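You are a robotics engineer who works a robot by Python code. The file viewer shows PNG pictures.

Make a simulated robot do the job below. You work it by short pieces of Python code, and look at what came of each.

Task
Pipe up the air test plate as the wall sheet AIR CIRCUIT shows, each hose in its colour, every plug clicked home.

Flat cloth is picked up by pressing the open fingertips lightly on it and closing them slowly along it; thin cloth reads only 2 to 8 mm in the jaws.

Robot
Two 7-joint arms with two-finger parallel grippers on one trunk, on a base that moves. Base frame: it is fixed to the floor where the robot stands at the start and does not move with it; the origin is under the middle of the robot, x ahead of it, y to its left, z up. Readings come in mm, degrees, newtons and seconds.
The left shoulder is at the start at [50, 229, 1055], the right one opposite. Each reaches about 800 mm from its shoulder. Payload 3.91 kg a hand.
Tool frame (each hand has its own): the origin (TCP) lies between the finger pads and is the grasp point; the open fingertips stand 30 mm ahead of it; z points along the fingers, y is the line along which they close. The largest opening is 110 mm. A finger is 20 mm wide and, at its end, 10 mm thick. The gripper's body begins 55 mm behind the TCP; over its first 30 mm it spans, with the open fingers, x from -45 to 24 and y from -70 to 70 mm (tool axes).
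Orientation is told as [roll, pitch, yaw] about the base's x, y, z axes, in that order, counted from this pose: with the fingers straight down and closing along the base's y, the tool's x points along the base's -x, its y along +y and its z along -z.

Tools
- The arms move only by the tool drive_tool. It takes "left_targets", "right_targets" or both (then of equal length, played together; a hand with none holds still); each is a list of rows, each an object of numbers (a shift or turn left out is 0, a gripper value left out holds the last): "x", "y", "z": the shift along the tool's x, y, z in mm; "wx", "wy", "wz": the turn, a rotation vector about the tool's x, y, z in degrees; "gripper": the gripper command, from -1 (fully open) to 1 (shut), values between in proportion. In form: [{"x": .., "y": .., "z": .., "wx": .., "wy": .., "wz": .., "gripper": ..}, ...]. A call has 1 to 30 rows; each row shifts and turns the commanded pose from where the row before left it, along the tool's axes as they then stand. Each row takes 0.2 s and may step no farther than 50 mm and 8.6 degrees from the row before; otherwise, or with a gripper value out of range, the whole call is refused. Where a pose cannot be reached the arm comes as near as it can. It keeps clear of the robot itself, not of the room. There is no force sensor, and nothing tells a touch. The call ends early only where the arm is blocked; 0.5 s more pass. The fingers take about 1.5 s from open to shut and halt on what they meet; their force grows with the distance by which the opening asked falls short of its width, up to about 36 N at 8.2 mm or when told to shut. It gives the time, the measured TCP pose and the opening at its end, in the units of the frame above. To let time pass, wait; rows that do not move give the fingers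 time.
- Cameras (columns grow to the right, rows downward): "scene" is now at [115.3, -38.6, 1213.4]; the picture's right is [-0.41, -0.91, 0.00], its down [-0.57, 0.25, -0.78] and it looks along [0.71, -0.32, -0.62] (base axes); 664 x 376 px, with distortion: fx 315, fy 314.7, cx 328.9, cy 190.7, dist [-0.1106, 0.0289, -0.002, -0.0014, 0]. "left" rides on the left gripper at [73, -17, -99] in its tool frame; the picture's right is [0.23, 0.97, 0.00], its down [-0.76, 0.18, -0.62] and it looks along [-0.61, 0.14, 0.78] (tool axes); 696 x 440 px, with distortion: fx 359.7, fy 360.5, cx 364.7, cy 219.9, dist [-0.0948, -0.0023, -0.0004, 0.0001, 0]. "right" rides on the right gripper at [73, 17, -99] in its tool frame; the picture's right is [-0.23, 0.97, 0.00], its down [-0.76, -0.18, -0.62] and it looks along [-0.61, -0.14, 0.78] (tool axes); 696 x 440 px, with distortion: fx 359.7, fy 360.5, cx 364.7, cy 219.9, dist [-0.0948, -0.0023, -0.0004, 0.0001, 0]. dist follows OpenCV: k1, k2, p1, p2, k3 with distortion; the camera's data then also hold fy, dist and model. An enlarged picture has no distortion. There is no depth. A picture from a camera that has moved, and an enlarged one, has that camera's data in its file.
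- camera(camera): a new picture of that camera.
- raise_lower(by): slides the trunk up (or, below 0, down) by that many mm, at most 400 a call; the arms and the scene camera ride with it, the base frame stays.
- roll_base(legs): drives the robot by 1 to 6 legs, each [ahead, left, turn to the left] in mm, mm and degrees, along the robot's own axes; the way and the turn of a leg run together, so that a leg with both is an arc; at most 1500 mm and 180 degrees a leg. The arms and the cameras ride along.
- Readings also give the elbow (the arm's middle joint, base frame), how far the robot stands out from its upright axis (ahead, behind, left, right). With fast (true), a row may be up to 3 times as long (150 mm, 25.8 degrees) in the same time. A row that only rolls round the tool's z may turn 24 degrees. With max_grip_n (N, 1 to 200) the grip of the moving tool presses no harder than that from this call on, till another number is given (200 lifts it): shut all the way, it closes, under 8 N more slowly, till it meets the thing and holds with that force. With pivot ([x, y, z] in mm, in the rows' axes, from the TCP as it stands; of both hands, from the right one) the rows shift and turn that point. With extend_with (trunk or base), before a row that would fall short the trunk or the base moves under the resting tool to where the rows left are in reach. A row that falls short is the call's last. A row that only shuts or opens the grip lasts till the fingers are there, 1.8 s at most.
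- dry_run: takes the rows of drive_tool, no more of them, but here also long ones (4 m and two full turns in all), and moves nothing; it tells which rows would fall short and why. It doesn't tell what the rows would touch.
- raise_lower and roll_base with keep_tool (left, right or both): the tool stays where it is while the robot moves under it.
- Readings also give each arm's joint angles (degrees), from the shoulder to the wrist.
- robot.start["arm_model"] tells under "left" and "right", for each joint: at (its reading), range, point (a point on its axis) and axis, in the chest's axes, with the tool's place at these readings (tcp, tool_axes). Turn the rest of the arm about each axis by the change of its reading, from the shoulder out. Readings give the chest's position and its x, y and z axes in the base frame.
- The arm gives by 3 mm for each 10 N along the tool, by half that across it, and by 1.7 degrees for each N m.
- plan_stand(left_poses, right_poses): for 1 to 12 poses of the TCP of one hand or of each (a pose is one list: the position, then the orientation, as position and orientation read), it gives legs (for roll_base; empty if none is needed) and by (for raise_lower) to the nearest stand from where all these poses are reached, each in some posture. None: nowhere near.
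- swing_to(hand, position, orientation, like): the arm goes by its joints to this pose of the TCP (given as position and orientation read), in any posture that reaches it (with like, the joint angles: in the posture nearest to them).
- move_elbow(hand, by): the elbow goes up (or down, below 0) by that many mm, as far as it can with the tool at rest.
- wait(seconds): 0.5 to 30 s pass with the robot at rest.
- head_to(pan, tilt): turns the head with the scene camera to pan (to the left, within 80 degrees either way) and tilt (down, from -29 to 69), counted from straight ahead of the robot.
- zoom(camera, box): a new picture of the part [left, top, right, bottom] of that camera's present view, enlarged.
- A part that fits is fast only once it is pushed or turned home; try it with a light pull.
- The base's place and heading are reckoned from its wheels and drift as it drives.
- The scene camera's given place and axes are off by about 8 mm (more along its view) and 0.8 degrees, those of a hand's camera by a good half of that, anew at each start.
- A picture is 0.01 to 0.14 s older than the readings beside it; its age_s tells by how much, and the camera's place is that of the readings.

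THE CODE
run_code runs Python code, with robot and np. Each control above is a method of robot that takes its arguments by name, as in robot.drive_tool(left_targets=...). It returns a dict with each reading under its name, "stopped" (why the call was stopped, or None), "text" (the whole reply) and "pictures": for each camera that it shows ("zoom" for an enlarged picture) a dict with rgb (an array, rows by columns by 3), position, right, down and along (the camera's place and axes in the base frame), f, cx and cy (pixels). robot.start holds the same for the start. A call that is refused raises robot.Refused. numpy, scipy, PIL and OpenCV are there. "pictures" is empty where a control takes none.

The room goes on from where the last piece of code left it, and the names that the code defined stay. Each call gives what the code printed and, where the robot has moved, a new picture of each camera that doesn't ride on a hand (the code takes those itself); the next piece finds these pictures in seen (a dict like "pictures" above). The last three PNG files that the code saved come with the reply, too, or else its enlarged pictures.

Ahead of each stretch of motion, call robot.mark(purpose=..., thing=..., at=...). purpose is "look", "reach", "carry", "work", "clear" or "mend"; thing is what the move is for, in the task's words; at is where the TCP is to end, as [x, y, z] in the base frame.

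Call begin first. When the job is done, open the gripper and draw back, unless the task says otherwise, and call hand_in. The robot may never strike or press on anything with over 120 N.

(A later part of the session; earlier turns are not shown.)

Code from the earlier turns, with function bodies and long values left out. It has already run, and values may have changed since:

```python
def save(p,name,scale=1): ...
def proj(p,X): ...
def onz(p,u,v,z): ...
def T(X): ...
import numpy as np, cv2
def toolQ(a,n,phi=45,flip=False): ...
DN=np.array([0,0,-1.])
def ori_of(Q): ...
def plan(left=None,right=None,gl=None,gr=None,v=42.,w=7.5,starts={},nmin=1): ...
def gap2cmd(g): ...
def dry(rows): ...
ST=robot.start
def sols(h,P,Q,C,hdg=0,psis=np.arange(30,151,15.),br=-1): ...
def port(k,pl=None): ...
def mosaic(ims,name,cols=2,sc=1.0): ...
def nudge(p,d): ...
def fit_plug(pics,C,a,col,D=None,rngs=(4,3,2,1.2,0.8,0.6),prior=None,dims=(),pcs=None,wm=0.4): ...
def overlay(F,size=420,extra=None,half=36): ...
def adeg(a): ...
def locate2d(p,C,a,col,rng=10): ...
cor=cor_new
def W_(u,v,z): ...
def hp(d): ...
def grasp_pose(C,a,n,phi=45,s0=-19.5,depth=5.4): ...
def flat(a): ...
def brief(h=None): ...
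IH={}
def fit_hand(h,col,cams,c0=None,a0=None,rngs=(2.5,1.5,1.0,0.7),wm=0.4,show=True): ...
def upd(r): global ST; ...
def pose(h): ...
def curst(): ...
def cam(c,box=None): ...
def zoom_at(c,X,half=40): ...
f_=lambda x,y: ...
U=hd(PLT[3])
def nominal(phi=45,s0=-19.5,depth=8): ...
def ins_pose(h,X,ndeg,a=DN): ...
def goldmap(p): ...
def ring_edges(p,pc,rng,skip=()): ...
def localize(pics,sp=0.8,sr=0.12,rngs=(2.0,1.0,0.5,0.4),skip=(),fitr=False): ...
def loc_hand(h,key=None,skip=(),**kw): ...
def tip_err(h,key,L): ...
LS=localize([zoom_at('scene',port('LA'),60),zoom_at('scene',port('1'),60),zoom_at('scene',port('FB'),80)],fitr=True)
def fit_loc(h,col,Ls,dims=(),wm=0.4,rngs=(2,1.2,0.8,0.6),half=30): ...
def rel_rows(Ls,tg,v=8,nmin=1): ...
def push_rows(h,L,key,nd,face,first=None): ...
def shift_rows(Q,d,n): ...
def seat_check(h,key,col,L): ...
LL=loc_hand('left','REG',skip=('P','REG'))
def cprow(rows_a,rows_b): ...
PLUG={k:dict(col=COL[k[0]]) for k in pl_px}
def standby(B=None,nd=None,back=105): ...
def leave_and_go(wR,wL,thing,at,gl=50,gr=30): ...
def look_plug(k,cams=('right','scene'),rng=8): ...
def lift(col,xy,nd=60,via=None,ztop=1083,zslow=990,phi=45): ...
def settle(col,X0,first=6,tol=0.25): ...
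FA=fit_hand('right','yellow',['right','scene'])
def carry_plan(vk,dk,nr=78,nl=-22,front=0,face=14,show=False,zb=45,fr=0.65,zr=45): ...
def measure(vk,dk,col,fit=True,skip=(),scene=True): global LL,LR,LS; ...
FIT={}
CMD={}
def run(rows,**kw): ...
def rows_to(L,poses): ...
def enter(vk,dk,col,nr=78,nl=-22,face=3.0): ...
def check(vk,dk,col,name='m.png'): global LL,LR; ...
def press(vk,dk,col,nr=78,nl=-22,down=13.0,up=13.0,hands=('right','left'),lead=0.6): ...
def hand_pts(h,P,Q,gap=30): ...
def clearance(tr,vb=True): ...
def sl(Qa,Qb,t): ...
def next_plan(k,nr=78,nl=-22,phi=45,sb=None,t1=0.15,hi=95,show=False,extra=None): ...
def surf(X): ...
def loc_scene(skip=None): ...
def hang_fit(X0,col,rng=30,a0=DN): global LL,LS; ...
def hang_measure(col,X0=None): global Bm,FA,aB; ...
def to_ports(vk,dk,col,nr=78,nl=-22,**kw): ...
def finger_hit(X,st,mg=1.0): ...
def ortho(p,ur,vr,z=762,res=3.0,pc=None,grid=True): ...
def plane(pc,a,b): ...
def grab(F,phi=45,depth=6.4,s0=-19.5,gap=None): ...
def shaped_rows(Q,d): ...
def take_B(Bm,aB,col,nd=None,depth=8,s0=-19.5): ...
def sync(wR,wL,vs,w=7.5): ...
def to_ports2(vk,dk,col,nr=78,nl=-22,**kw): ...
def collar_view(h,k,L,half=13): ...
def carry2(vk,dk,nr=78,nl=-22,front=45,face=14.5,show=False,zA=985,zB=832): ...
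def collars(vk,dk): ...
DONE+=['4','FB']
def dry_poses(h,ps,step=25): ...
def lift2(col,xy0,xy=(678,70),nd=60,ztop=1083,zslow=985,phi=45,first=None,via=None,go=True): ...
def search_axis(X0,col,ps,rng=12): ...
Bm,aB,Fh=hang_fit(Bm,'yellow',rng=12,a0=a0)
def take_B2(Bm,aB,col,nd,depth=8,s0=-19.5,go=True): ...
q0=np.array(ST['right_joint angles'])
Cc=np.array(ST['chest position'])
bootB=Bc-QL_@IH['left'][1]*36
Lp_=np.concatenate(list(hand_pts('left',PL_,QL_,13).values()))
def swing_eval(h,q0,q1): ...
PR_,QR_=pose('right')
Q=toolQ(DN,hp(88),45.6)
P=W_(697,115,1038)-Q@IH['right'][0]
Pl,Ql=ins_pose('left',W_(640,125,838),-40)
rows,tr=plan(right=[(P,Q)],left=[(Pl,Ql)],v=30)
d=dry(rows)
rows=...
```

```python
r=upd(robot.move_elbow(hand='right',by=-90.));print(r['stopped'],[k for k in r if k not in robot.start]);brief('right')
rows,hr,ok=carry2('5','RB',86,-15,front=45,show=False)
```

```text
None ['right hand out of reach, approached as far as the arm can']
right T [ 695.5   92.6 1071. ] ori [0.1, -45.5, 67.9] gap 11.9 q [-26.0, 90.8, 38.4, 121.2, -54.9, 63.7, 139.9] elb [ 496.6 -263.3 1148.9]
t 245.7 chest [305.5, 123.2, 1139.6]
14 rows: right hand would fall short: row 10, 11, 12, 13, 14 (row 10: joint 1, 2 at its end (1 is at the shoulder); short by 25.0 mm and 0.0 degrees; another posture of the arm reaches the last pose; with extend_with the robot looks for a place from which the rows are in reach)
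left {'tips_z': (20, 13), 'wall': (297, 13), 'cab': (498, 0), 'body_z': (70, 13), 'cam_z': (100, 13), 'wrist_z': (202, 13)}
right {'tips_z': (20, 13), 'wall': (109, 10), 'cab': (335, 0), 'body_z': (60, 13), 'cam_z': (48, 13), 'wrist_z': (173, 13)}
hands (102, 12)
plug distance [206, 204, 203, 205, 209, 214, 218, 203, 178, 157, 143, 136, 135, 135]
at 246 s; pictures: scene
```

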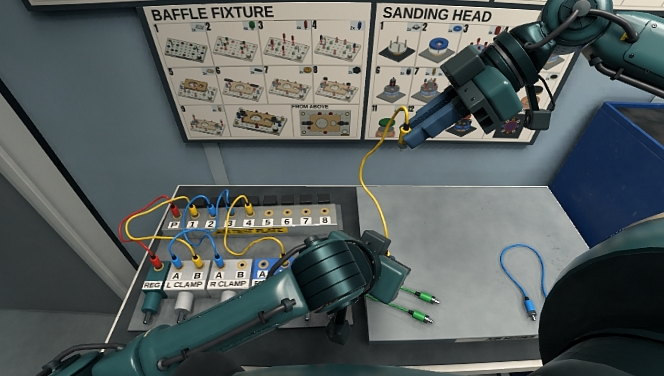

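```python
q0=np.array(ST['right_joint angles']);Cc=np.array(ST['chest position'])
PL_,QL_=pose('left');Bc=PL_+QL_@IH['left'][0];bootB=Bc-QL_@IH['left'][1]*36;Lp_=np.concatenate(list(hand_pts('left',PL_,QL_,13).values()))
for br in(1,-1):
  for tgt,nd in(((725,160,1020),86),((745,190,1005),86)):
    Q=toolQ(DN,hp(nd),45.6);P=W_(*tgt)-Q@IH['right'][0]
    for s in sols('right',P,Q,Cc,-0.3,np.array([65.,75.,85.]),br=br):
        ev=swing_eval('right',q0,s[2]);A=np.array([p+q@IH['right'][0] for p,q,e in ev]);bo=np.array([p+q@(IH['right'][0]-36*IH['right'][1]) for p,q,e in ev])
        dm=min(np.linalg.norm(np.concatenate(list(hand_pts('right',p,q,13).values()))[:,None]-Lp_[None],axis=2).min() for p,q,e in ev)
        print(br,tgt,s[1],round(s[0]),s[2].round().tolist(),'boot max',np.linalg.norm(bo-bootB,axis=1).max().round(),np.array([T(x) for x in A]).min(0).round(),np.array([T(x) for x in A]).max(0).round(),'hands',round(dm))
```

```text
1 (725, 160, 1020) 65.0 18 [40.0, 68.0, -21.0, 118.0, -75.0, 75.0, 154.0] boot max 207.0 [ 696.  100. 1018.] [ 725.  160. 1037.] hands 103
1 (725, 160, 1020) 75.0 21 [54.0, 76.0, -40.0, 118.0, -69.0, 66.0, 151.0] boot max 207.0 [ 696.  107. 1020.] [ 725.  160. 1037.] hands 103
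1 (725, 160, 1020) 85.0 25 [90.0, 80.0, -81.0, 118.0, -62.0, 58.0, 147.0] boot max 207.0 [ 696.  112. 1020.] [ 725.  160. 1037.] hands 103
1 (745, 190, 1005) 65.0 18 [48.0, 63.0, -32.0, 114.0, -79.0, 73.0, 154.0] boot max 208.0 [ 696.   98. 1004.] [ 745.  190. 1037.] hands 94
1 (745, 190, 1005) 75.0 20 [62.0, 70.0, -51.0, 114.0, -73.0, 64.0, 152.0] boot max 208.0 [ 696.  105. 1005.] [ 745.  190. 1037.] hands 94
1 (745, 190, 1005) 85.0 23 [86.0, 73.0, -79.0, 114.0, -66.0, 56.0, 149.0] boot max 208.0 [ 696.  110. 1005.] [ 745.  190. 1037.] hands 93
-1 (725, 160, 1020) 65.0 26 [40.0, 68.0, -21.0, 118.0, 105.0, -75.0, -26.0] boot max 433.0 [ 696.   84. 1020.] [ 893.  168. 1251.] hands 103
-1 (725, 160, 1020) 75.0 26 [54.0, 76.0, -40.0, 118.0, 111.0, -66.0, -29.0] boot max 421.0 [ 696.  108. 1020.] [ 883.  173. 1242.] hands 103
-1 (725, 160, 1020) 85.0 26 [90.0, 80.0, -81.0, 118.0, 118.0, -58.0, -33.0] boot max 409.0 [ 693.  115. 1020.] [ 871.  177. 1233.] hands 103
-1 (745, 190, 1005) 65.0 30 [48.0, 63.0, -32.0, 114.0, 101.0, -73.0, -26.0] boot max 427.0 [ 696.   88. 1005.] [ 907.  190. 1240.] hands 94
-1 (745, 190, 1005) 75.0 30 [62.0, 70.0, -51.0, 114.0, 107.0, -64.0, -28.0] boot max 416.0 [ 696.  113. 1005.] [ 897.  190. 1232.] hands 94
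-1 (745, 190, 1005) 85.0 30 [86.0, 73.0, -79.0, 114.0, 114.0, -56.0, -31.0] boot max 404.0 [ 695.  115. 1005.] [ 884.  190. 1223.] hands 94
at 246 s; pictures: none, as the robot has not moved
```

```python
Q=toolQ(DN,hp(86),45.6);P=W_(745,190,1005)-Q@IH['right'][0]
r=upd(robot.swing_to(hand='right',position=P.tolist(),orientation=ori_of(Q).tolist(),like=[62,70,-51,114,-73,64,152]));print(r['stopped']);brief('right');CMD.pop('right',None)
rows,hr,ok=carry2('5','RB',86,-15,front=45,show=True)
```

```text
None
right T [ 744.3  168.2 1038.5] ori [-0.1, -45.9, 66.0] gap 11.9 q [61.2, 69.7, -49.9, 114.1, -73.6, 64.2, 152.2] elb [ 570.6 -208.2 1089.1]
t 249.2 chest [305.4, 123.2, 1139.2]
14 rows: every row is in reach
left {'tips_z': (20, 13), 'wall': (297, 13), 'cab': (500, 0), 'body_z': (70, 13), 'cam_z': (100, 13), 'wrist_z': (202, 13)}
right {'tips_z': (20, 13), 'wall': (109, 10), 'cab': (412, 0), 'body_z': (60, 13), 'cam_z': (48, 13), 'wrist_z': (173, 13)}
hands (91, 0)
[ 749.1  203.3 1003. ] [639.  135.3 839.4] 209
[ 754.5  220.6 1000.2] [638.2 163.9 839.1] 207
[760.7 238.2 997.3] [638.3 204.2 837.8] 204
[766.9 255.6 994.4] [638.3 244.8 836.5] 204
[773.1 272.9 991.5] [638.3 285.5 835.1] 207
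[779.3 290.2 988.6] [638.2 326.2 833.7] 213
[785.8 306.7 982.3] [639.5 362.8 831.8] 217
[793.8 318.5 956.7] [648.8 376.8 827.2] 203
[802.7 327.4 919.3] [663.  376.8 821. ] 178
[809.9 334.7 882.3] [675.2 376.8 814.7] 157
[812.  336.8 846.4] [680.5 376.8 808.7] 142
[812.  336.8 816.6] [682.5 376.8 802.9] 136
[812.  336.8 802.1] [683.  376.8 798.5] 135
[812.  336.8 796.6] [683.  376.8 796.3] 135
plug distance [209, 207, 204, 204, 207, 213, 217, 203, 178, 157, 142, 136, 135, 135]
at 249 s; pictures: scene
```

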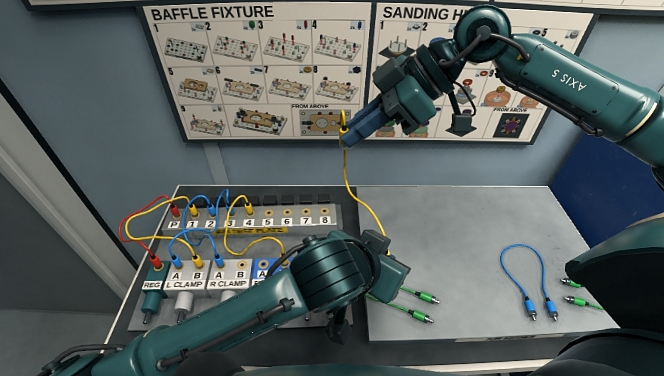

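```python
def carry2(vk,dk,nr=78,nl=-22,front=45,face=14.5,show=False,zA=985,zB=832,v2=None):
    PR_,QR_=pose('right');PL_,QL_=pose('left');hr=ins_pose('right',port(vk)+[0,0,face],nr);hl=ins_pose('left',port(dk)+[0,0,face],nl)
    A0=T(PR_+QR_@IH['right'][0]);B0=T(PL_+QL_@IH['left'][0]);A=T(port(vk));B=T(port(dk))
    R_=lambda u,v,z,t:(W_(u,v,z)-sl(QR_,hr[1],t)@IH['right'][0],sl(QR_,hr[1],t));L_=lambda u,v,z,t:(W_(u,v,z)-sl(QL_,hl[1],t)@IH['left'][0],sl(QL_,hl[1],t))
    wR=[R_(A0[0]+3,A0[1]+8,A0[2]-3,0.1),R_(A[0]-25,min(A[1]-25,B[1]+10) if v2 is None else v2,zA,0.8),R_(A[0],A[1],880,1),R_(A[0],A[1],A[2]+face+18,1),hr]
    wL=[L_(min(B0[0],B[0]-front),B0[1]+15,zB+8,0.1),L_(B[0]-front,B[1],zB,1),L_(B[0]-min(front,5),B[1],B[2]+face+18,1),L_(B[0],B[1],B[2]+face+7,1),hl]
    wR,wL=sync(wR,wL,[34,40,40,36,14]);rows,tr=plan(right=wR,left=wL);d=dry(rows);clearance(tr);ds=[]
    for (a_,qa),(b_,qb) in zip(tr['right'],tr['left']):
        A=a_+qa@IH['right'][0];B=b_+qb@IH['left'][0];ds.append(round(np.linalg.norm(A-B)))
        if show: print(T(A),T(B),ds[-1])
    print('plug distance',ds);return rows,hr,('every row is in reach' in d['text']) and max(ds[3:])<262
to_ports2('5','RB','yellow',86,-15,front=45,v2=285,zA=975)
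```

```text
14 rows: every row is in reach
left {'tips_z': (20, 13), 'wall': (297, 13), 'cab': (503, 0), 'body_z': (70, 13), 'cam_z': (100, 13), 'wrist_z': (202, 13)}
right {'tips_z': (20, 13), 'wall': (109, 10), 'cab': (406, 0), 'body_z': (60, 13), 'cam_z': (48, 13), 'wrist_z': (173, 13)}
hands (92, 0)
plug distance [205, 201, 199, 200, 205, 213, 218, 203, 177, 156, 142, 136, 135, 135]
left T [662.2 382.1 829.9] ori [0.4, -45.0, -35.1] gap 12.7 q [36.7, 28.9, -65.6, 114.2, 18.3, -64.9, 39.6] elb [333.7 635.3 920.7]
right T [809.5 312.7 829.2] ori [0.0, -45.3, 66.0] gap 11.9 q [52.1, 36.2, -63.1, 80.7, -93.1, 48.8, 141.0] elb [624.2 -64.4 986.9]
t 252.4 chest [305.5, 123.2, 1139.8]
right loc: dTCP [-0.64, -1.25, 0.5] rot [-0.06, 0.02, 0.01] sd [0.04, 0.08, 0.04] ['5', '6', '7', 'FA', 'RB'] 465 0.22 [0.03, 0.02]
left loc: dTCP [-0.29, 0.4, 0.07] rot [-0.12, -0.08, 0.02] sd [0.09, 0.06, 0.05] ['6', '7', 'BLOW', 'FA', 'MOTOR', 'RB'] 607 0.37 [-0.03, 0.06]
scene [-0.47, 0.03, 0.01, -0.01, -0.02, -0.02] 7
right in hand C [8.57, -0.04, 39.84] phi 46.6 side 0.2 s0 -20.3 depth 5.6 q [(9, 9, 0.07), (0, 0, None), (11, 11, 0.14)] sd [0.12, 0.13, 0.06, 0.25, 0.79] {}
   change [0.37, -0.04, 0.13]
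left in hand C [9.0, -0.12, 37.28] phi 45.7 side -0.1 s0 -18.7 depth 8.1 q [(19, 23, 0.06), (10, 10, 0.07), (10, 10, 0.2)] sd [0.04, 0.07, 0.03, 0.25, 0.21] {}
   change [-0.44, -0.12, -0.85]
right 5 tip-port [-1.62, -3.04, 4.95] face 13.85 tilt [-0.0, -0.3]
left RB tip-port [-1.39, 0.79, 5.58] face 14.48 tilt [0.1, 0.3]
at 252 s; pictures: scene, m.png
```

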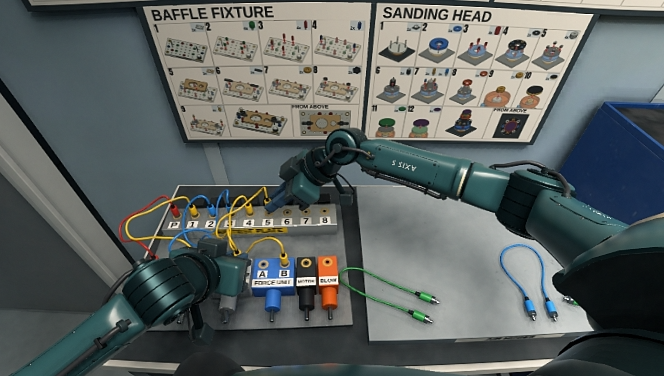

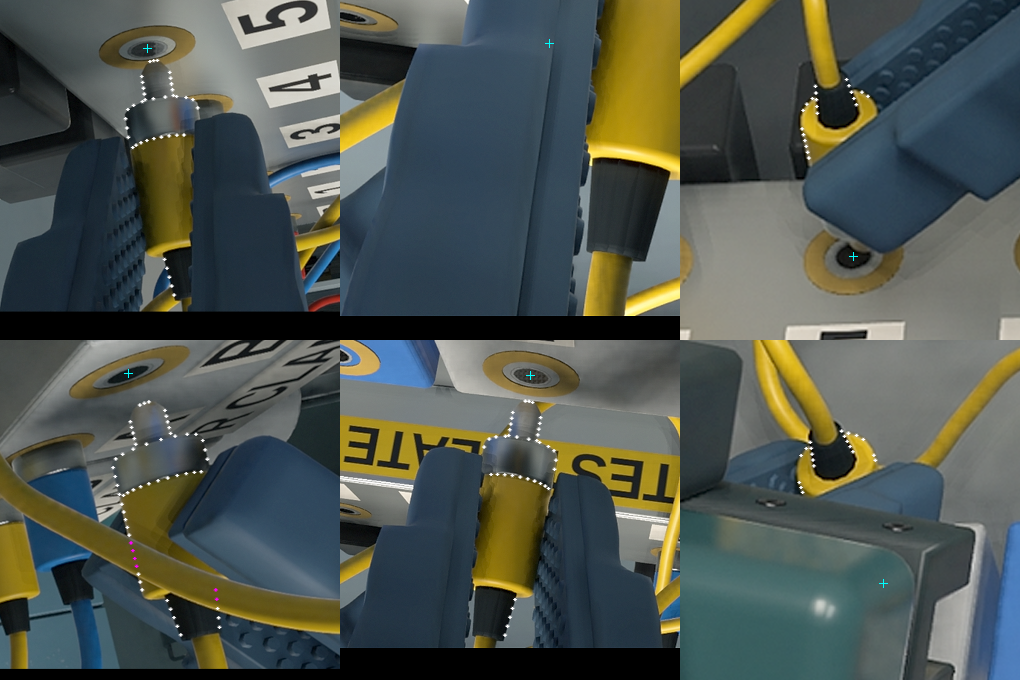

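```python
for h in FIT: IH[h]=FIT[h]['ih']
r=enter('5','RB','yellow',86,-15);er,el=check('5','RB','yellow')
```

```text
right loc: dTCP [0.04, -1.52, 0.8] rot [0.01, 0.06, 0.02] sd [0.06, 0.12, 0.05] ['6', '7', 'FA'] 286 0.35 [0.04, 0.01]
right 5 tip-port [-0.09, 0.06, -2.39] face 6.51 tilt [-0.1, 0.2]
right 5 seen face [-0.02, -0.1, 6.72] [0.5 1.4] [(9, 9, 0.04)] slip 0.21
left loc: dTCP [-0.86, 0.13, 1.3] rot [0.04, 0.02, -0.01] sd [0.13, 0.12, 0.07] ['6', '7', 'BLOW', 'FA', 'MOTOR'] 397 0.33 [-0.1, 0.1]
left RB tip-port [-0.01, -0.11, -2.08] face 6.82 tilt [0.2, -0.0]
left RB seen face [-0.11, -0.08, 6.95] [1.3 0.1] [(10, 10, 0.05)] slip 0.13
gaps 11.9 12.7
at 254 s; pictures: scene, m.png
```

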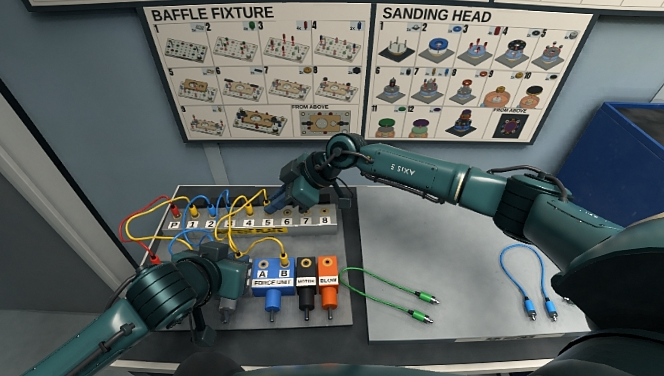

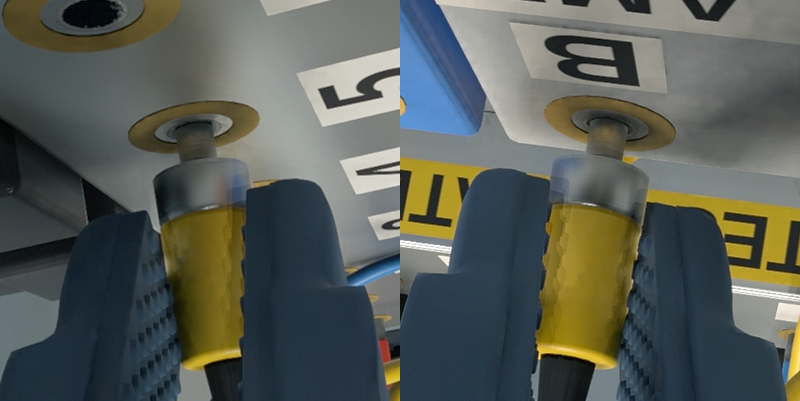

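```python
r=press('5','RB','yellow',86,-15,down=14.0,up=13.5);er,el=check('5','RB','yellow');collars('5','RB')
```

```text
right loc: dTCP [-1.27, -2.0, -0.19] rot [0.02, -0.0, -0.01] sd [0.07, 0.14, 0.05] ['6', '7', 'FA'] 258 0.37 [0.05, 0.0]
right 5 tip-port [-0.11, 0.19, -9.39] face -0.49 tilt [-0.3, -0.1]
right 5 seen face [-0.07, -0.07, -0.13] [0.2 1.6] [(9, 9, 0.06)] slip 0.36
left loc: dTCP [0.16, 0.59, 0.29] rot [-0.02, -0.22, 0.01] sd [0.15, 0.14, 0.07] ['6', '7', 'BLOW', 'FA', 'MOTOR'] 371 0.32 [-0.1, 0.11]
left RB tip-port [-0.11, 0.01, -9.29] face -0.39 tilt [-0.4, 0.0]
left RB seen face [-0.28, 0.1, 0.32] [ 4.3 -0.5] [(10, 10, 0.1)] slip 0.71
gaps 11.9 12.7
at 256 s; pictures: scene, m.png
```

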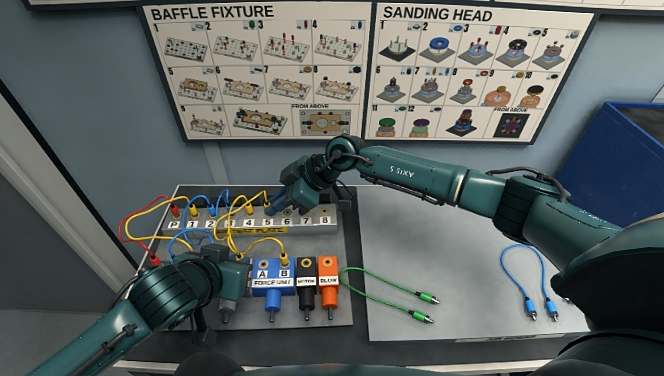

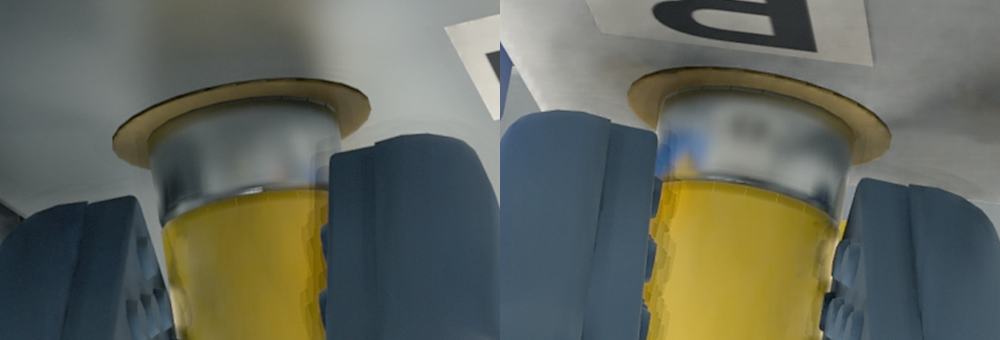

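```python
DONE+=['5','RB']
d=PLUG['g1a'];Pg,Qg=grasp_pose(d['C'],d['a'],DN,45,-19.5,5.6);Cc=np.array(ST['chest position'])
PR_,QR_=pose('right');sb=standby()
print('branch + at grasp',[(round(s[0]),s[1],s[2].round().tolist()) for s in sols('right',Pg,Qg,Cc,-0.3,np.arange(90,151,15.),br=1)])
print('branch - at grasp',[(round(s[0]),s[1],s[2].round().tolist()) for s in sols('right',Pg,Qg,Cc,-0.3,np.arange(90,151,15.))])
print('hands',np.linalg.norm(np.concatenate(list(hand_pts('right',Pg,Qg).values()))[:,None]-np.concatenate(list(hand_pts('left',*sb,50).values()))[None],axis=2).min())
for st_ in (W_(790,200,900),W_(760,120,910)):
    q0=sols('right',st_,QR_,Cc,-0.3,np.array([80.]),br=1)[0][2]
    for s in sols('right',Pg+[0,0,110],Qg,Cc,-0.3,np.array([105.,120.])):
        ev=swing_eval('right',q0,s[2]);X=np.array([T(p) for p,q,e in ev]);print(T(st_),q0.round().tolist(),s[2].round().tolist(),X.min(0),X.max(0));clearance({'right':[(p,q) for p,q,e in ev],'left':[sb]*16})
```

```text
branch + at grasp [(2, np.float64(90.0), [61.0, 45.0, -94.0, 103.0, -98.0, 113.0, -156.0]), (14, np.float64(105.0), [77.0, 43.0, -115.0, 103.0, -89.0, 101.0, -155.0]), (15, np.float64(120.0), [89.0, 36.0, -132.0, 103.0, -80.0, 89.0, -156.0]), (1, np.float64(135.0), [98.0, 27.0, -146.0, 103.0, -70.0, 78.0, -159.0])]
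branch - at grasp [(2, np.float64(90.0), [61.0, 45.0, -94.0, 103.0, 82.0, -113.0, 24.0]), (14, np.float64(105.0), [77.0, 43.0, -115.0, 103.0, 91.0, -101.0, 25.0]), (15, np.float64(120.0), [89.0, 36.0, -132.0, 103.0, 100.0, -89.0, 24.0]), (1, np.float64(135.0), [98.0, 27.0, -146.0, 103.0, 110.0, -78.0, 21.0])]
hands 17.927108701914875
[790. 200. 900.] [54.0, 60.0, -63.0, 99.0, -78.0, 50.0, 138.0] [93.0, 47.0, -115.0, 114.0, 104.0, -109.0, 28.0] [617.3  57.2 848.1] [ 859.1  291.5 1014.7]
right {'tips_z': (46, 11), 'wall': (88, 8), 'cab': (425, 15), 'body_z': (99, 13), 'cam_z': (122, 9), 'wrist_z': (218, 15)}
left {'tips_z': (29, 0), 'wall': (345, 15), 'cab': (537, 15), 'body_z': (80, 15), 'cam_z': (840, 0), 'wrist_z': (243, 15)}
hands (32, 15)
[790. 200. 900.] [54.0, 60.0, -63.0, 99.0, -78.0, 50.0, 138.0] [107.0, 40.0, -133.0, 114.0, 111.0, -96.0, 24.0] [617.3  57.2 845.4] [ 827.1  318.4 1006.5]
right {'tips_z': (29, 12), 'wall': (117, 7), 'cab': (425, 15), 'body_z': (98, 13), 'cam_z': (118, 10), 'wrist_z': (218, 15)}
left {'tips_z': (29, 0), 'wall': (345, 15), 'cab': (537, 15), 'body_z': (80, 15), 'cam_z': (840, 0), 'wrist_z': (243, 15)}
hands (32, 15)
[760. 120. 910.] [30.0, 71.0, -37.0, 107.0, -74.0, 55.0, 131.0] [93.0, 47.0, -115.0, 114.0, 104.0, -109.0, 28.0] [617.3  57.2 842.9] [ 848.7  241.2 1020.3]
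right {'tips_z': (30, 12), 'wall': (98, 7), 'cab': (350, 0), 'body_z': (100, 13), 'cam_z': (128, 9), 'wrist_z': (218, 15)}
left {'tips_z': (29, 0), 'wall': (345, 15), 'cab': (537, 15), 'body_z': (80, 15), 'cam_z': (840, 0), 'wrist_z': (243, 15)}
hands (32, 15)
[760. 120. 910.] [30.0, 71.0, -37.0, 107.0, -74.0, 55.0, 131.0] [107.0, 40.0, -133.0, 114.0, 111.0, -96.0, 24.0] [617.3  57.2 839. ] [ 814.1  284.8 1014.9]
right {'tips_z': (24, 12), 'wall': (126, 7), 'cab': (350, 0), 'body_z': (98, 13), 'cam_z': (115, 10), 'wrist_z': (218, 15)}
left {'tips_z': (29, 0), 'wall': (345, 15), 'cab': (537, 15), 'body_z': (80, 15), 'cam_z': (840, 0), 'wrist_z': (243, 15)}
hands (29, 13)
at 256 s; pictures: none, as the robot has not moved
```

```python
PR_,QR_=pose('right');PL_,QL_=pose('left');nr,nl=86,-15
wR=[(PR_-hp(nr)*35+[0,0,10],QR_,25),(PR_-hp(nr)*95+[0,0,70],QR_),(W_(755,95,925),QR_)]
l1=PL_-hp(nl)*35+[0,0,10];wL=[(l1,QL_,25),(W_(600,385,850),QL_)]
rows,tr=plan(right=wR,left=wL,gl=(gap2cmd(50),0.7),gr=(gap2cmd(30),0.5));dd=dry(rows);clearance(tr)
robot.mark(purpose='clear',thing='let go of the yellow plugs',at=wR[-1][0].tolist())
r=run({k:[{'gripper':gap2cmd(25)}] for k in rows});r=run(rows);brief()
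q0=np.array(ST['right_joint angles']);Cc=np.array(ST['chest position'])
for s in sols('right',Pg+[0,0,110],Qg,Cc,-0.3,np.array([105.,112.])):
    ev=swing_eval('right',q0,s[2]);X=np.array([T(p+q@[0,0,30]) for p,q,e in ev]);print(s[2].round().tolist(),X[::2].round().tolist());clearance({'right':[(p,q) for p,q,e in ev],'left':[pose('left')]*16})
```

```text
9 rows: every row is in reach
left {'tips_z': (4, 0), 'wall': (300, 0), 'cab': (721, 8), 'body_z': (54, 0), 'cam_z': (84, 0), 'wrist_z': (218, 0)}
right {'tips_z': (8, 0), 'wall': (108, 0), 'cab': (325, 8), 'body_z': (46, 0), 'cam_z': (39, 0), 'wrist_z': (158, 0)}
hands (107, 0)
left T [601.1 384.7 852.4] ori [-0.6, -45.6, -34.6] gap 49.8 q [32.4, 36.1, -65.3, 128.9, 15.7, -69.9, 43.4] elb [296.7 660.4 920.1]
right T [753.6  94.3 926.3] ori [-0.1, -46.8, 65.9] gap 30.2 q [38.8, 79.8, -48.6, 108.4, -63.3, 51.0, 124.4] elb [ 522.9 -244.  1093.4]
t 260.3 chest [306.4, 123.9, 1139.9]
[93.0, 47.0, -115.0, 114.0, 104.0, -109.0, 28.0] [[756.0, 115.0, 907.0], [784.0, 191.0, 972.0], [831.0, 221.0, 1007.0], [870.0, 224.0, 987.0], [873.0, 214.0, 922.0], [822.0, 186.0, 849.0], [733.0, 136.0, 812.0], [642.0, 71.0, 839.0]]
right {'tips_z': (37, 11), 'wall': (87, 7), 'cab': (323, 0), 'body_z': (99, 13), 'cam_z': (141, 10), 'wrist_z': (218, 15)}
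left {'tips_z': (42, 0), 'wall': (359, 0), 'cab': (722, 15), 'body_z': (141, 15), 'cam_z': (852, 15), 'wrist_z': (286, 0)}
hands (139, 14)
[100.0, 44.0, -124.0, 114.0, 107.0, -103.0, 26.0] [[756.0, 115.0, 907.0], [779.0, 195.0, 970.0], [821.0, 231.0, 1004.0], [857.0, 242.0, 984.0], [858.0, 236.0, 919.0], [811.0, 207.0, 847.0], [728.0, 148.0, 811.0], [641.0, 73.0, 838.0]]
right {'tips_z': (36, 11), 'wall': (101, 7), 'cab': (323, 0), 'body_z': (99, 13), 'cam_z': (140, 10), 'wrist_z': (218, 15)}
left {'tips_z': (42, 0), 'wall': (359, 0), 'cab': (722, 15), 'body_z': (141, 15), 'cam_z': (852, 15), 'wrist_z': (286, 0)}
hands (135, 14)
at 260 s; pictures: scene
```

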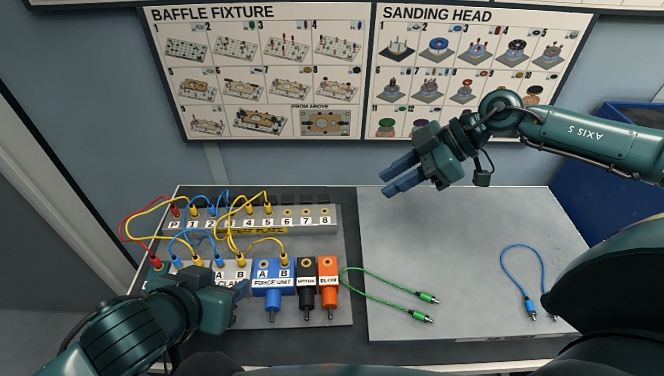

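```python
robot.mark(purpose='reach',thing='green hose plug',at=Pg.tolist())
r=upd(robot.swing_to(hand='right',position=(Pg+[0,0,120]).tolist(),orientation=ori_of(Qg).tolist(),like=[99,46,-122,115,107,-105,27]));print(r['stopped']);brief('right');CMD.pop('right',None)
if np.linalg.norm(pose('right')[0]-Pg-[0,0,120])<8:
    rows,tr=plan(right=[(Pg+[0,0,35],Qg,30)]);r=run(rows)
    F=look_plug('g1a');p=zoom_at('scene',(port('5')+port('RB'))/2+[0,0,30],110)
    mosaic(overlay(F,half=50)+[p['rgb']],'m.png')
```

```text
None
right T [618.5  57.  907.5] ori [0.0, 45.1, 38.4] gap 30.2 q [99.8, 45.2, -121.9, 113.9, 107.0, -104.8, 26.9] elb [ 655.6 -100.1 1172.3]
t 265.4 chest [306.4, 123.7, 1142.3]
[(array([ 0.2, -0.9,  0.2]), 0.83), (array([-5.2,  4.2, -5.6]), 0.05)]
g1a hand view [600.3  27.4 764.4] was [599.6  28.6 764.5] [-119.7   -0.1] [(36, 36, 0.1)]
at 267 s; pictures: scene, m.png
```

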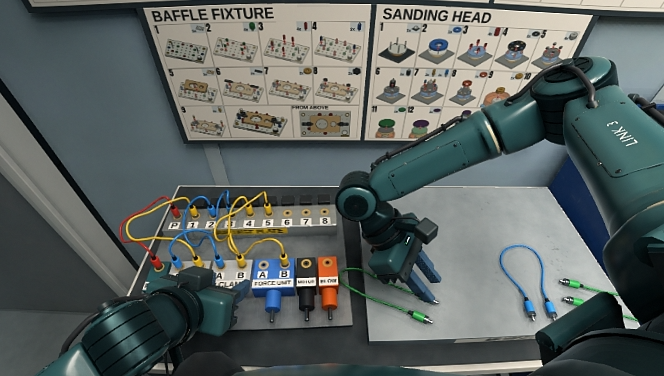

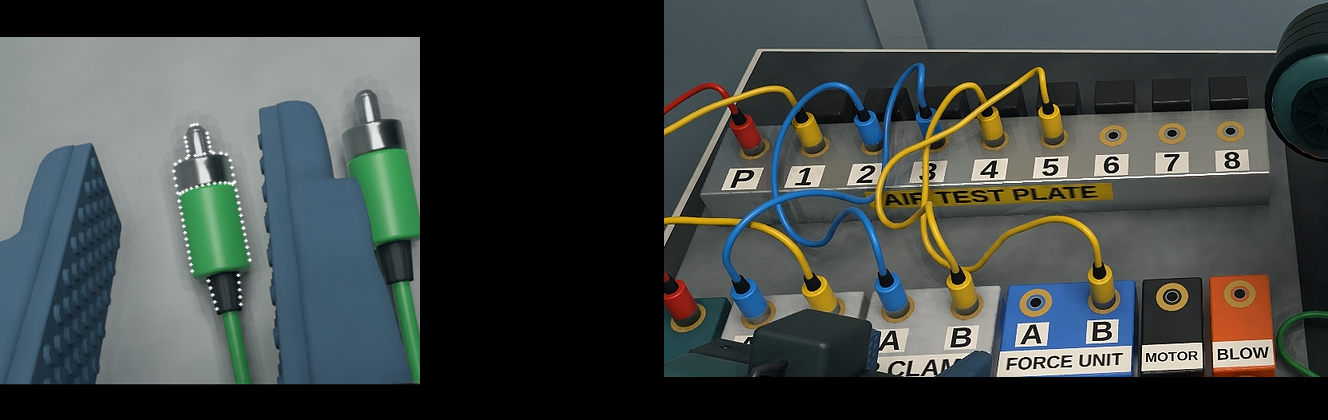

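```python
r=grab(F,depth=6.2)
if 11<ST['right_finger_gap']<14:
    P,Q=pose('right');Qi=toolQ(DN,hp(60),45);Q6=toolQ(DN,hp(88),45)
    dd=dry_poses('right',[(P+[0,0,60],Q),(W_(670,60,990),Qi),(W_(670,60,1083),Qi),(W_(785,200,1015),Q6),(port('6')+[0,0,35]-hp(88)*21,Q6)])
    if 'every row' in dd['text']:
        r=lift('green',(672,62))
        if r:
            robot.mark(purpose='reach',thing='free plug of the green hose',at=sb[0].tolist())
            rows,tr=plan(left=[sb],v=32);r=run(rows)
            hang_measure('green',W_(690,120,815))
```

```text
gap 12.1 err [0.6 1.1 1.4]
9 every row is in reach
27 rows: every row is in reach
right T [ 671.7   62.4 1082.4] ori [0.1, -45.0, 40.0] gap 12.0 q [119.5, 102.2, -96.9, 137.3, 104.6, -64.2, -2.8] elb [ 435.3 -280.5 1113. ]
t 274.1 chest [306.5, 123.8, 1137.4]
t 282.2 moved 0.29 0.76
t 286.2 moved 0.29 0.76
t 290.2 moved 0.29 0.77
t 294.2 moved 0.29 0.78
t 298.2 moved 0.29 0.76
t 302.2 moved 0.29 0.76
t 306.2 moved 0.29 0.76
t 310.2 moved 0.29 0.78
scene [-0.23, -0.06, 0.12, -0.01, 0.01, -0.01] ['6', '7', '8', 'FA'] 0.27
left loc: dTCP [-0.32, 1.28, -0.86] rot [0.05, -0.01, -0.02] sd [0.28, 0.22, 0.18] ['BLOW', 'MOTOR'] 192 0.3 [0.02, -0.08]
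B [681.9 122.4 824.1] tri [681.4 122.7 824.2] [ 0.3 -3.6] [0.78, 0.7] [0.2, 0.2] [(36, 36, 0.09), (42, 42, 0.15)]
in hand C [8.97, 0.02, 38.87] phi 45.8 side 0.1 s0 -19.8 depth 6.9 q [(9, 9, 0.05), (7, 10, 0.25)] sd [0.1, 0.07, 0.06, 0.28, 0.32]
at 314 s; pictures: scene, m.png
```

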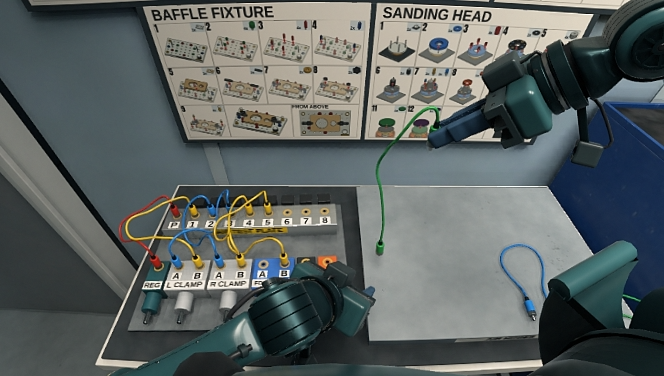

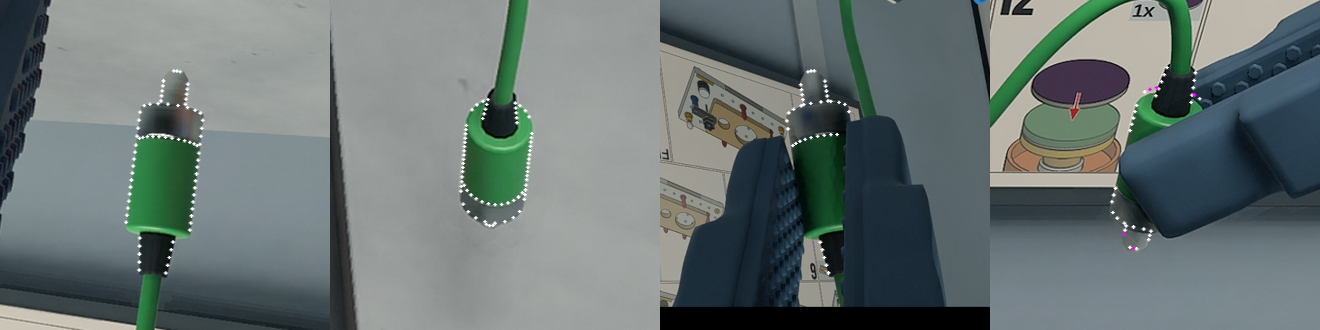

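```python
def hang_measure(col,X0=None):
    global Bm,aB,FA
    X=settle(col,W_(700,115,815) if X0 is None else X0,tol=0.5)
    Bm,aB,Fh=hang_fit(X,col,rng=38)
    FA=fit_hand('right',col,['right','scene'])
    mosaic(overlay(Fh,size=330)+overlay(FA,size=330),'m.png',cols=4)
IH['right']=nominal(45.6,-19.9,5.3)
if take_B(Bm,aB,'green'): to_ports2('6','BLOW','green',88,-20,front=0,zA=990)
```

```text
6 rows: every row is in reach
gap 11.8 err [ 0.6 -0.7  0.9] [41.0, -3.5, -76.2, 93.6, 20.2, -61.1, 30.4]
14 rows: every row is in reach
left {'tips_z': (20, 13), 'wall': (277, 0), 'cab': (498, 0), 'body_z': (70, 13), 'cam_z': (100, 13), 'wrist_z': (198, 0)}
right {'tips_z': (20, 13), 'wall': (105, 10), 'cab': (311, 0), 'body_z': (60, 13), 'cam_z': (72, 13), 'wrist_z': (173, 13)}
hands (57, 13)
plug distance [231, 212, 198, 191, 188, 187, 181, 170, 164, 162, 156, 152, 152, 152]
left T [664.4 224.5 829.5] ori [-0.2, -45.4, -40.0] gap 12.4 q [36.8, 5.3, -73.8, 103.3, 8.2, -71.8, 43.0] elb [389.7 527.8 894. ]
right T [812.  272.5 830.4] ori [-0.4, -45.5, 68.3] gap 12.0 q [77.9, 44.1, -104.6, 82.4, 124.3, -30.3, -56.5] elb [ 653.9  -93.1 1090.6]
t 319.9 chest [306.8, 124.6, 1141.3]
right loc: dTCP [-1.07, -0.45, 0.29] rot [-0.11, -0.05, 0.07] sd [0.03, 0.05, 0.03] ['6', '7', '8', 'FA', 'MOTOR'] 378 0.27 [0.04, 0.02]
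left loc: dTCP [-0.65, 0.59, -0.1] rot [-0.01, 0.04, 0.06] sd [0.1, 0.04, 0.05] ['7', 'BLOW', 'FA', 'MOTOR'] 435 0.3 [0.04, 0.0]
scene [-0.06, -0.05, -0.02, 0.0, 0.01, -0.04] 3
right in hand C [8.62, -0.02, 39.6] phi 45.6 side 0.2 s0 -20.0 depth 6.2 q [(9, 9, 0.05), (13, 13, 0.07), (13, 13, 0.19)] sd [0.07, 0.04, 0.04, 0.23, 0.21] {}
   change [0.69, -0.02, -0.54]
left in hand C [11.84, -0.24, 36.61] phi 50.0 side -0.6 s0 -21.0 depth 9.0 q [(0, 0, None), (8, 10, 0.11), (0, 0, None)] sd [1.04, 0.73, 0.48, 1.51, 0.36] {}
   change [2.4, -0.24, -1.52]
right 6 tip-port [-0.02, -1.72, 5.94] face 14.84 tilt [0.3, -0.1]
left BLOW tip-port [0.05, 1.06, 5.19] face 14.09 tilt [0.3, -0.2]
at 320 s; pictures: scene, m.png
```

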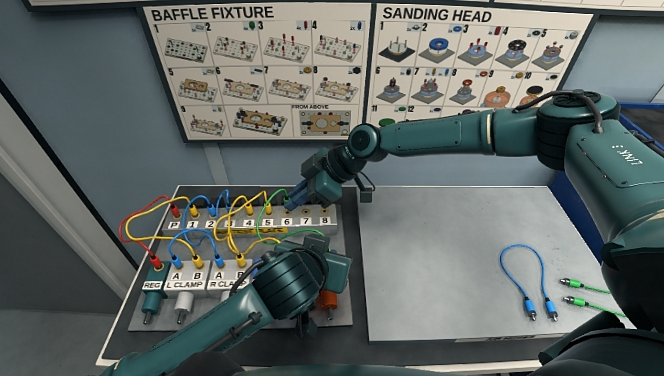

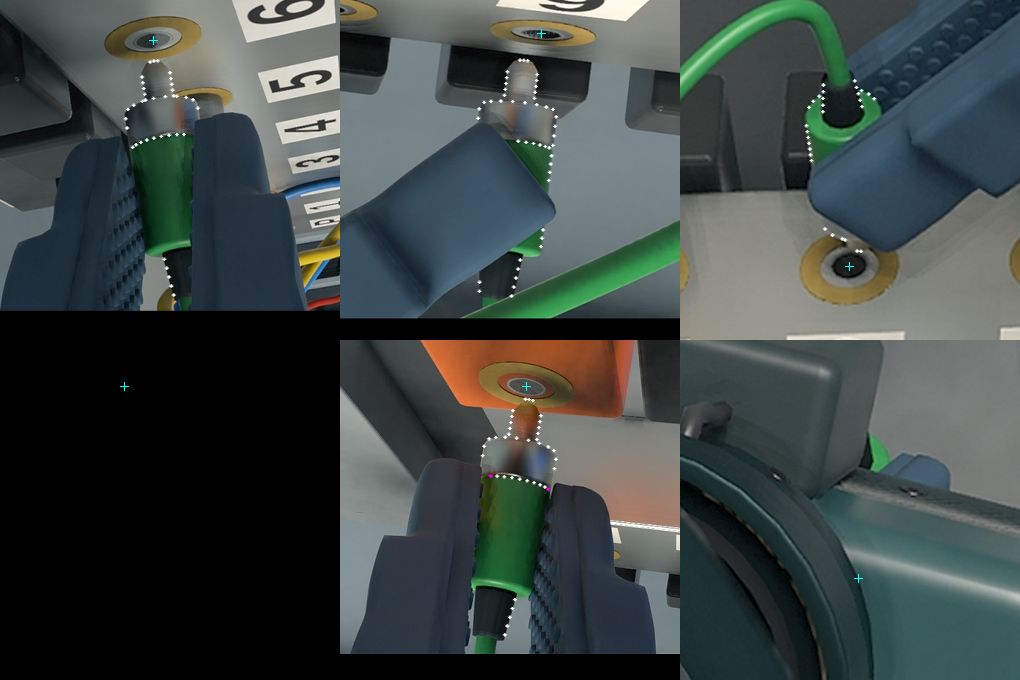

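```python
def fit_constr(h,col,L,depth=8.1,phi=45.3):
    P,Q=L['P'],L['Q'];c0,a0=nominal(phi,-19.8,depth);C=P+Q@c0;a=Q@a0;n=Q@np.array([-a0[2],0,a0[0]]);p=zoom_at(h,C-8*a-L['x'][:3],30);st=dict(p['st']);st[h+'_position']=P;st[h+'_orientation']=ori_of(Q);p['st']=st
    pr=lambda CC,aa:np.array([(Q.T@(CC-19*aa-P))[1]/0.2,(Q.T@aa)[1]*57/0.5,(CC-C)@n/0.05,(aa-a)@n*57/0.05])
    F=fit_plug([p],C,a,col,rngs=(2,1.2,0.8,0.6),prior=pr,pcs=[nudge(cor(p),L['x'])]);c=Q.T@(F['C']-P);aa=Q.T@F['a'];dd=np.array([-10,0,30.])-c
    print(h,c.round(2).tolist(),'s0',round(dd@aa,2),F['q']);F['ih']=(c,aa);return F
Fl=fit_constr('left','green',LL)
def rim_view(F,L,offs=(0,),half=16):
    p=zoom_at('scene',F['C']-27*F['a'],half);pc=nudge(cor(p),L['x']);a=F['a'];b1=np.cross(a,U);b1/=np.linalg.norm(b1);b2=np.cross(a,b1);th=np.linspace(0,2*np.pi,40)
    c=proj(pc,F['C']-27*a)[0];k=3.0;M=np.array([[k,0,250-k*c[0]],[0,k,200-k*c[1]]]);im=cv2.warpAffine(p['rgb'],M,(500,400),flags=cv2.INTER_CUBIC)
    for u in proj(pc,F['C']-27.15*a+6.6*(np.outer(np.cos(th),b1)+np.outer(np.sin(th),b2))): cv2.circle(im,tuple(np.round(M[:,:2]@u+M[:,2]).astype(int).tolist()),1,(255,255,255),-1)
    print('px/mm',k*pc['f']/((F['C']-pc['position'])@pc['along']));return im
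mosaic(overlay(Fl,size=400,half=28)+[rim_view(Fl,LS)],'m.png')
```

```text
left [10.14, -0.01, 38.53] s0 -20.31 [(9, 10, 0.11)]
px/mm 9.588544208866399
at 320 s; pictures: m.png
```

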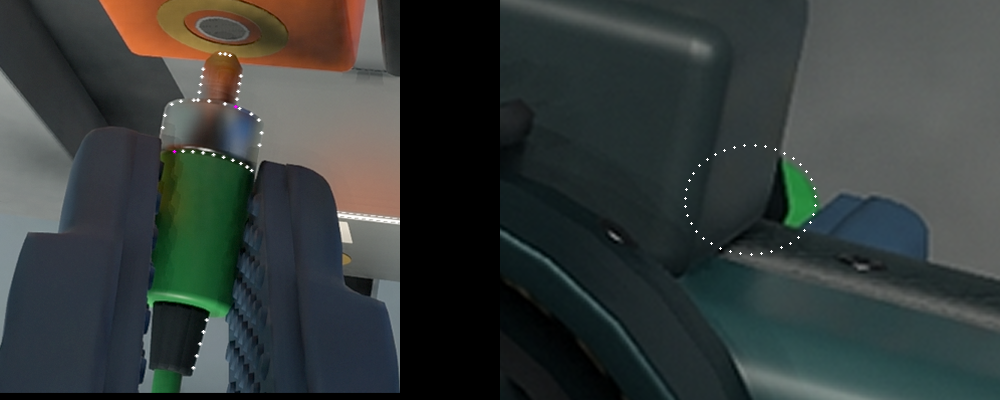

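```python
IH['right']=FIT['right']['ih'];c,aa=Fl['ih'];IH['left']=(c+0.3*np.array([0.79,0,-0.62]),aa)
r=enter('6','BLOW','green',88,-20);er,el=check('6','BLOW','green')
```

```text
right loc: dTCP [-0.63, -0.72, 1.38] rot [0.03, 0.09, 0.03] sd [0.07, 0.14, 0.05] ['7', '8', 'FA'] 295 0.26 [0.02, -0.0]
right 6 tip-port [-0.04, 0.22, -2.64] face 6.26 tilt [-0.3, 0.2]
right 6 seen face [0.02, -0.11, 6.6] [0.  1.7] [(9, 9, 0.05)] slip 0.34
left loc: dTCP [-0.54, 0.04, 0.74] rot [0.07, -0.01, -0.0] sd [0.19, 0.06, 0.09] ['7', 'FA', 'MOTOR'] 319 0.31 [0.05, -0.02]
left BLOW tip-port [0.33, -0.32, -2.39] face 6.51 tilt [0.3, -0.3]
left BLOW seen face [-0.11, -0.06, 7.14] [ 0.8 -0. ] [(7, 9, 0.08)] slip 0.64
gaps 12.0 12.1
at 321 s; pictures: scene, m.png
```

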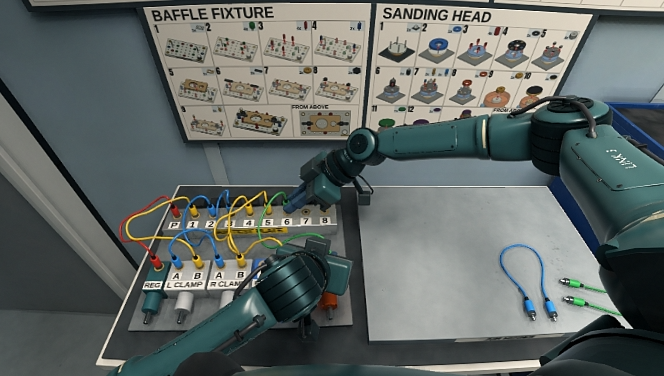

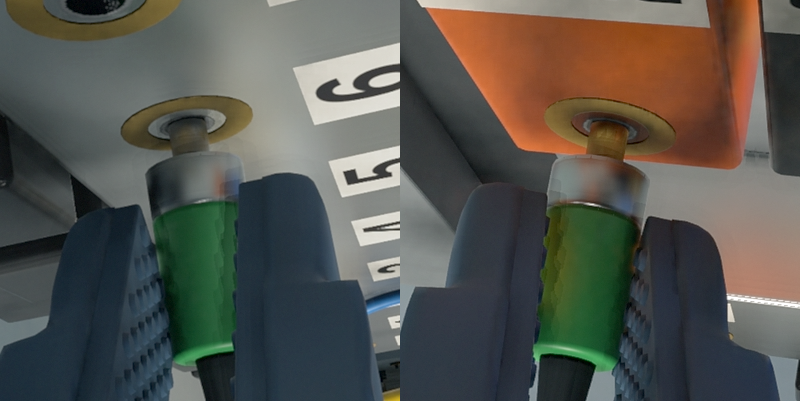

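```python
r=press('6','BLOW','green',88,-20,down=14.0,up=13.5);er,el=check('6','BLOW','green');collars('6','BLOW')
```

```text
right loc: dTCP [-1.94, -1.26, 1.7] rot [0.04, -0.14, -0.03] sd [0.09, 0.17, 0.05] ['7', '8', 'FA'] 264 0.31 [0.06, 0.0]
right 6 tip-port [-0.1, 0.01, -9.38] face -0.48 tilt [-0.6, -0.2]
right 6 seen face [-0.02, -0.09, -0.12] [-0.4  1.7] [(9, 9, 0.02)] slip 0.35
left loc: dTCP [-0.07, 0.68, -0.23] rot [-0.07, -0.19, -0.07] sd [0.16, 0.05, 0.07] ['7', 'FA', 'MOTOR'] 319 0.31 [0.06, -0.02]
left BLOW tip-port [0.4, -0.19, -9.5] face -0.6 tilt [-0.1, -0.3]
left BLOW seen face [0.06, 0.06, -0.29] [-1. -0.] [(6, 9, 0.08)] slip 0.31
gaps 12.0 12.1
at 324 s; pictures: scene, m.png
```

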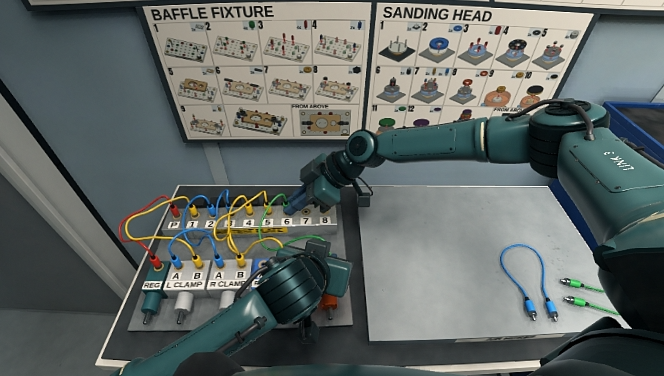

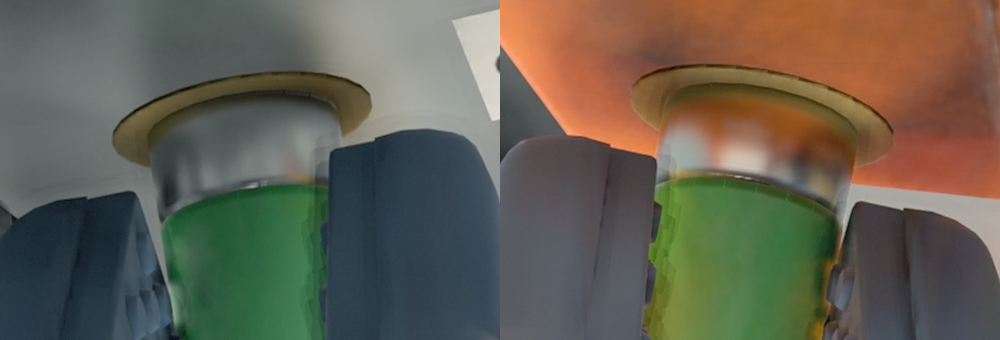

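```python
DONE+=['6','BLOW']
p=cam('scene',[480,230,664,345]);ims=[ortho(p,(520,730),(-380,-100),res=2.2)]
for k in('b3a','b3b','g2a','g2b'):
    d=PLUG[k];Xc=d['C']-17*d['a'];Xc[2]=765.2;a=flat(d['a']);C1,s=locate2d(p,Xc+17*a,a,d['col'],25);X=onz(cor(p),*proj(cor(p),C1-17*a)[0],765.2)
    F_=fit_plug([p],X+17*a,a,d['col'],rngs=(3,2,1.2,.8),wm=.15,prior=lambda CC,aa:np.array([((CC-17*aa)[2]-765.2)/.1,aa[2]*57/.3]))
    print(k,'was',T(Xc),adeg(a),'now',T(F_['C']-17*F_['a']),adeg(F_['a']),round(s,2),F_['q']);d['a']=flat(F_['a']);d['C']=F_['C']
mosaic(ims+[cam('scene',[160,170,360,300])['rgb']],'m.png')
```

```text
b3a was [ 572.9 -144.8  765.2] [171.9   0. ] now [ 572.9 -144.2  765.2] [174.   -3.7] 0.87 [(49, 49, 0.18)]
b3b was [ 566.8 -184.2  765.2] [171.7   0. ] now [ 567.1 -183.8  765.2] [173.8  -3.8] 0.87 [(49, 49, 0.2)]
g2a was [ 608.2 -257.5  765.2] [70.2  0. ] now [ 610.8 -257.6  765.2] [68.4 -0.5] 0.82 [(49, 49, 0.18)]
g2b was [ 571.6 -243.5  765.2] [69.7  0. ] now [ 573.5 -243.2  765.2] [68.4 -0.8] 0.83 [(49, 49, 0.13)]
at 324 s; pictures: m.png
```

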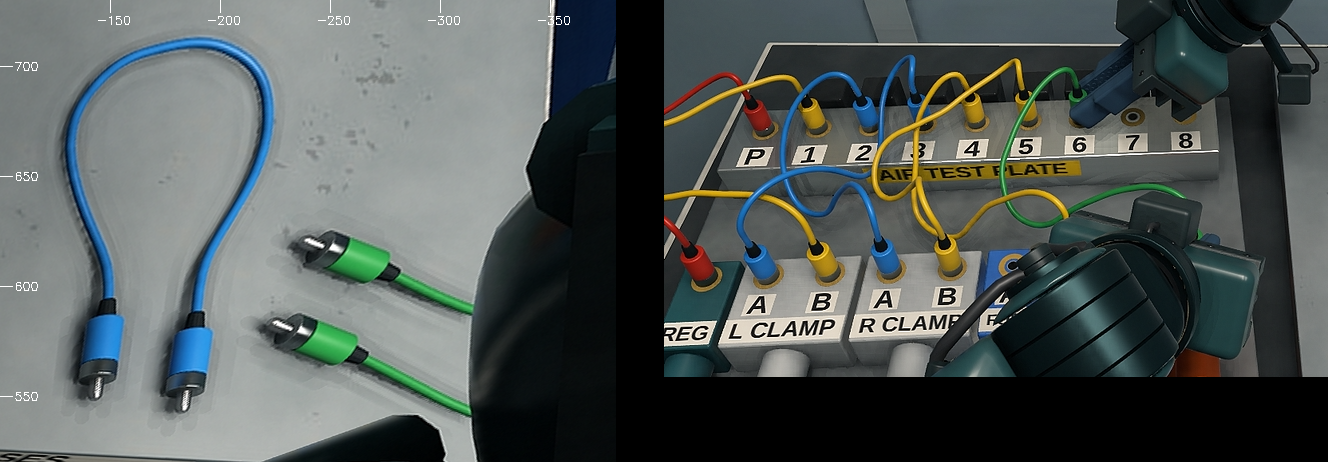

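```python
for k in('b3a','b3b'):
    d=PLUG[k];Xc=d['C']-17*d['a'];Xc[2]=764.9;d['a']=hp(172.5);d['C']=Xc+17*d['a']
BH=W_(695,115,865);sb=standby()
wR,wL,Pg=next_plan('b3b',88,-20,sb=sb)
Qg=wR[-1][1];Qi=toolQ(DN,hp(60),45);Q7=toolQ(DN,hp(80),45)
_=dry_poses('right',[w[:2] for w in wR]+[(Pg,Qg),(Pg+[0,0,55],Qg),(W_(620,-150,985),sl(Qg,Qi,.9)),(W_(640,-140,1133),Qi),(W_(672,70,1133),Qi),(W_(785,200,1015),Q7),(port('7')+[0,0,35]-hp(80)*21,Q7)])
rows,tr=plan(right=wR,left=wL)
for (b_,qb) in tr['left'][::2]: print(T(b_+qb@[0,0,30]),end=' ')
```

```text
22 rows: every row is in reach
left {'tips_z': (6, 0), 'wall': (288, 0), 'cab': (542, 21), 'body_z': (56, 0), 'cam_z': (86, 0), 'wrist_z': (188, 0)}
right {'tips_z': (6, 0), 'wall': (91, 4), 'cab': (139, 19), 'body_z': (45, 0), 'cam_z': (59, 0), 'wrist_z': (160, 0)}
hands (62, 0)
[(3, 90, [443.0, -258.0, 1028.0]), (23, 120, [496.0, -261.0, 1115.0]), (9, 150, [563.0, -218.0, 1179.0])]
18 every row is in reach
[682.5 216.5 795.3] [672.4 220.1 798.4] [661.  223.8 803. ] [648.8 226.3 811.2] [636.2 227.1 822.8] [626.4 224.3 835. ] [620.1 218.3 844.6] [617.6 209.4 851.1] [616.2 199.6 856.7] [614.7 189.8 862.3] [613.3 181.  867.3]
at 324 s; pictures: scene
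```

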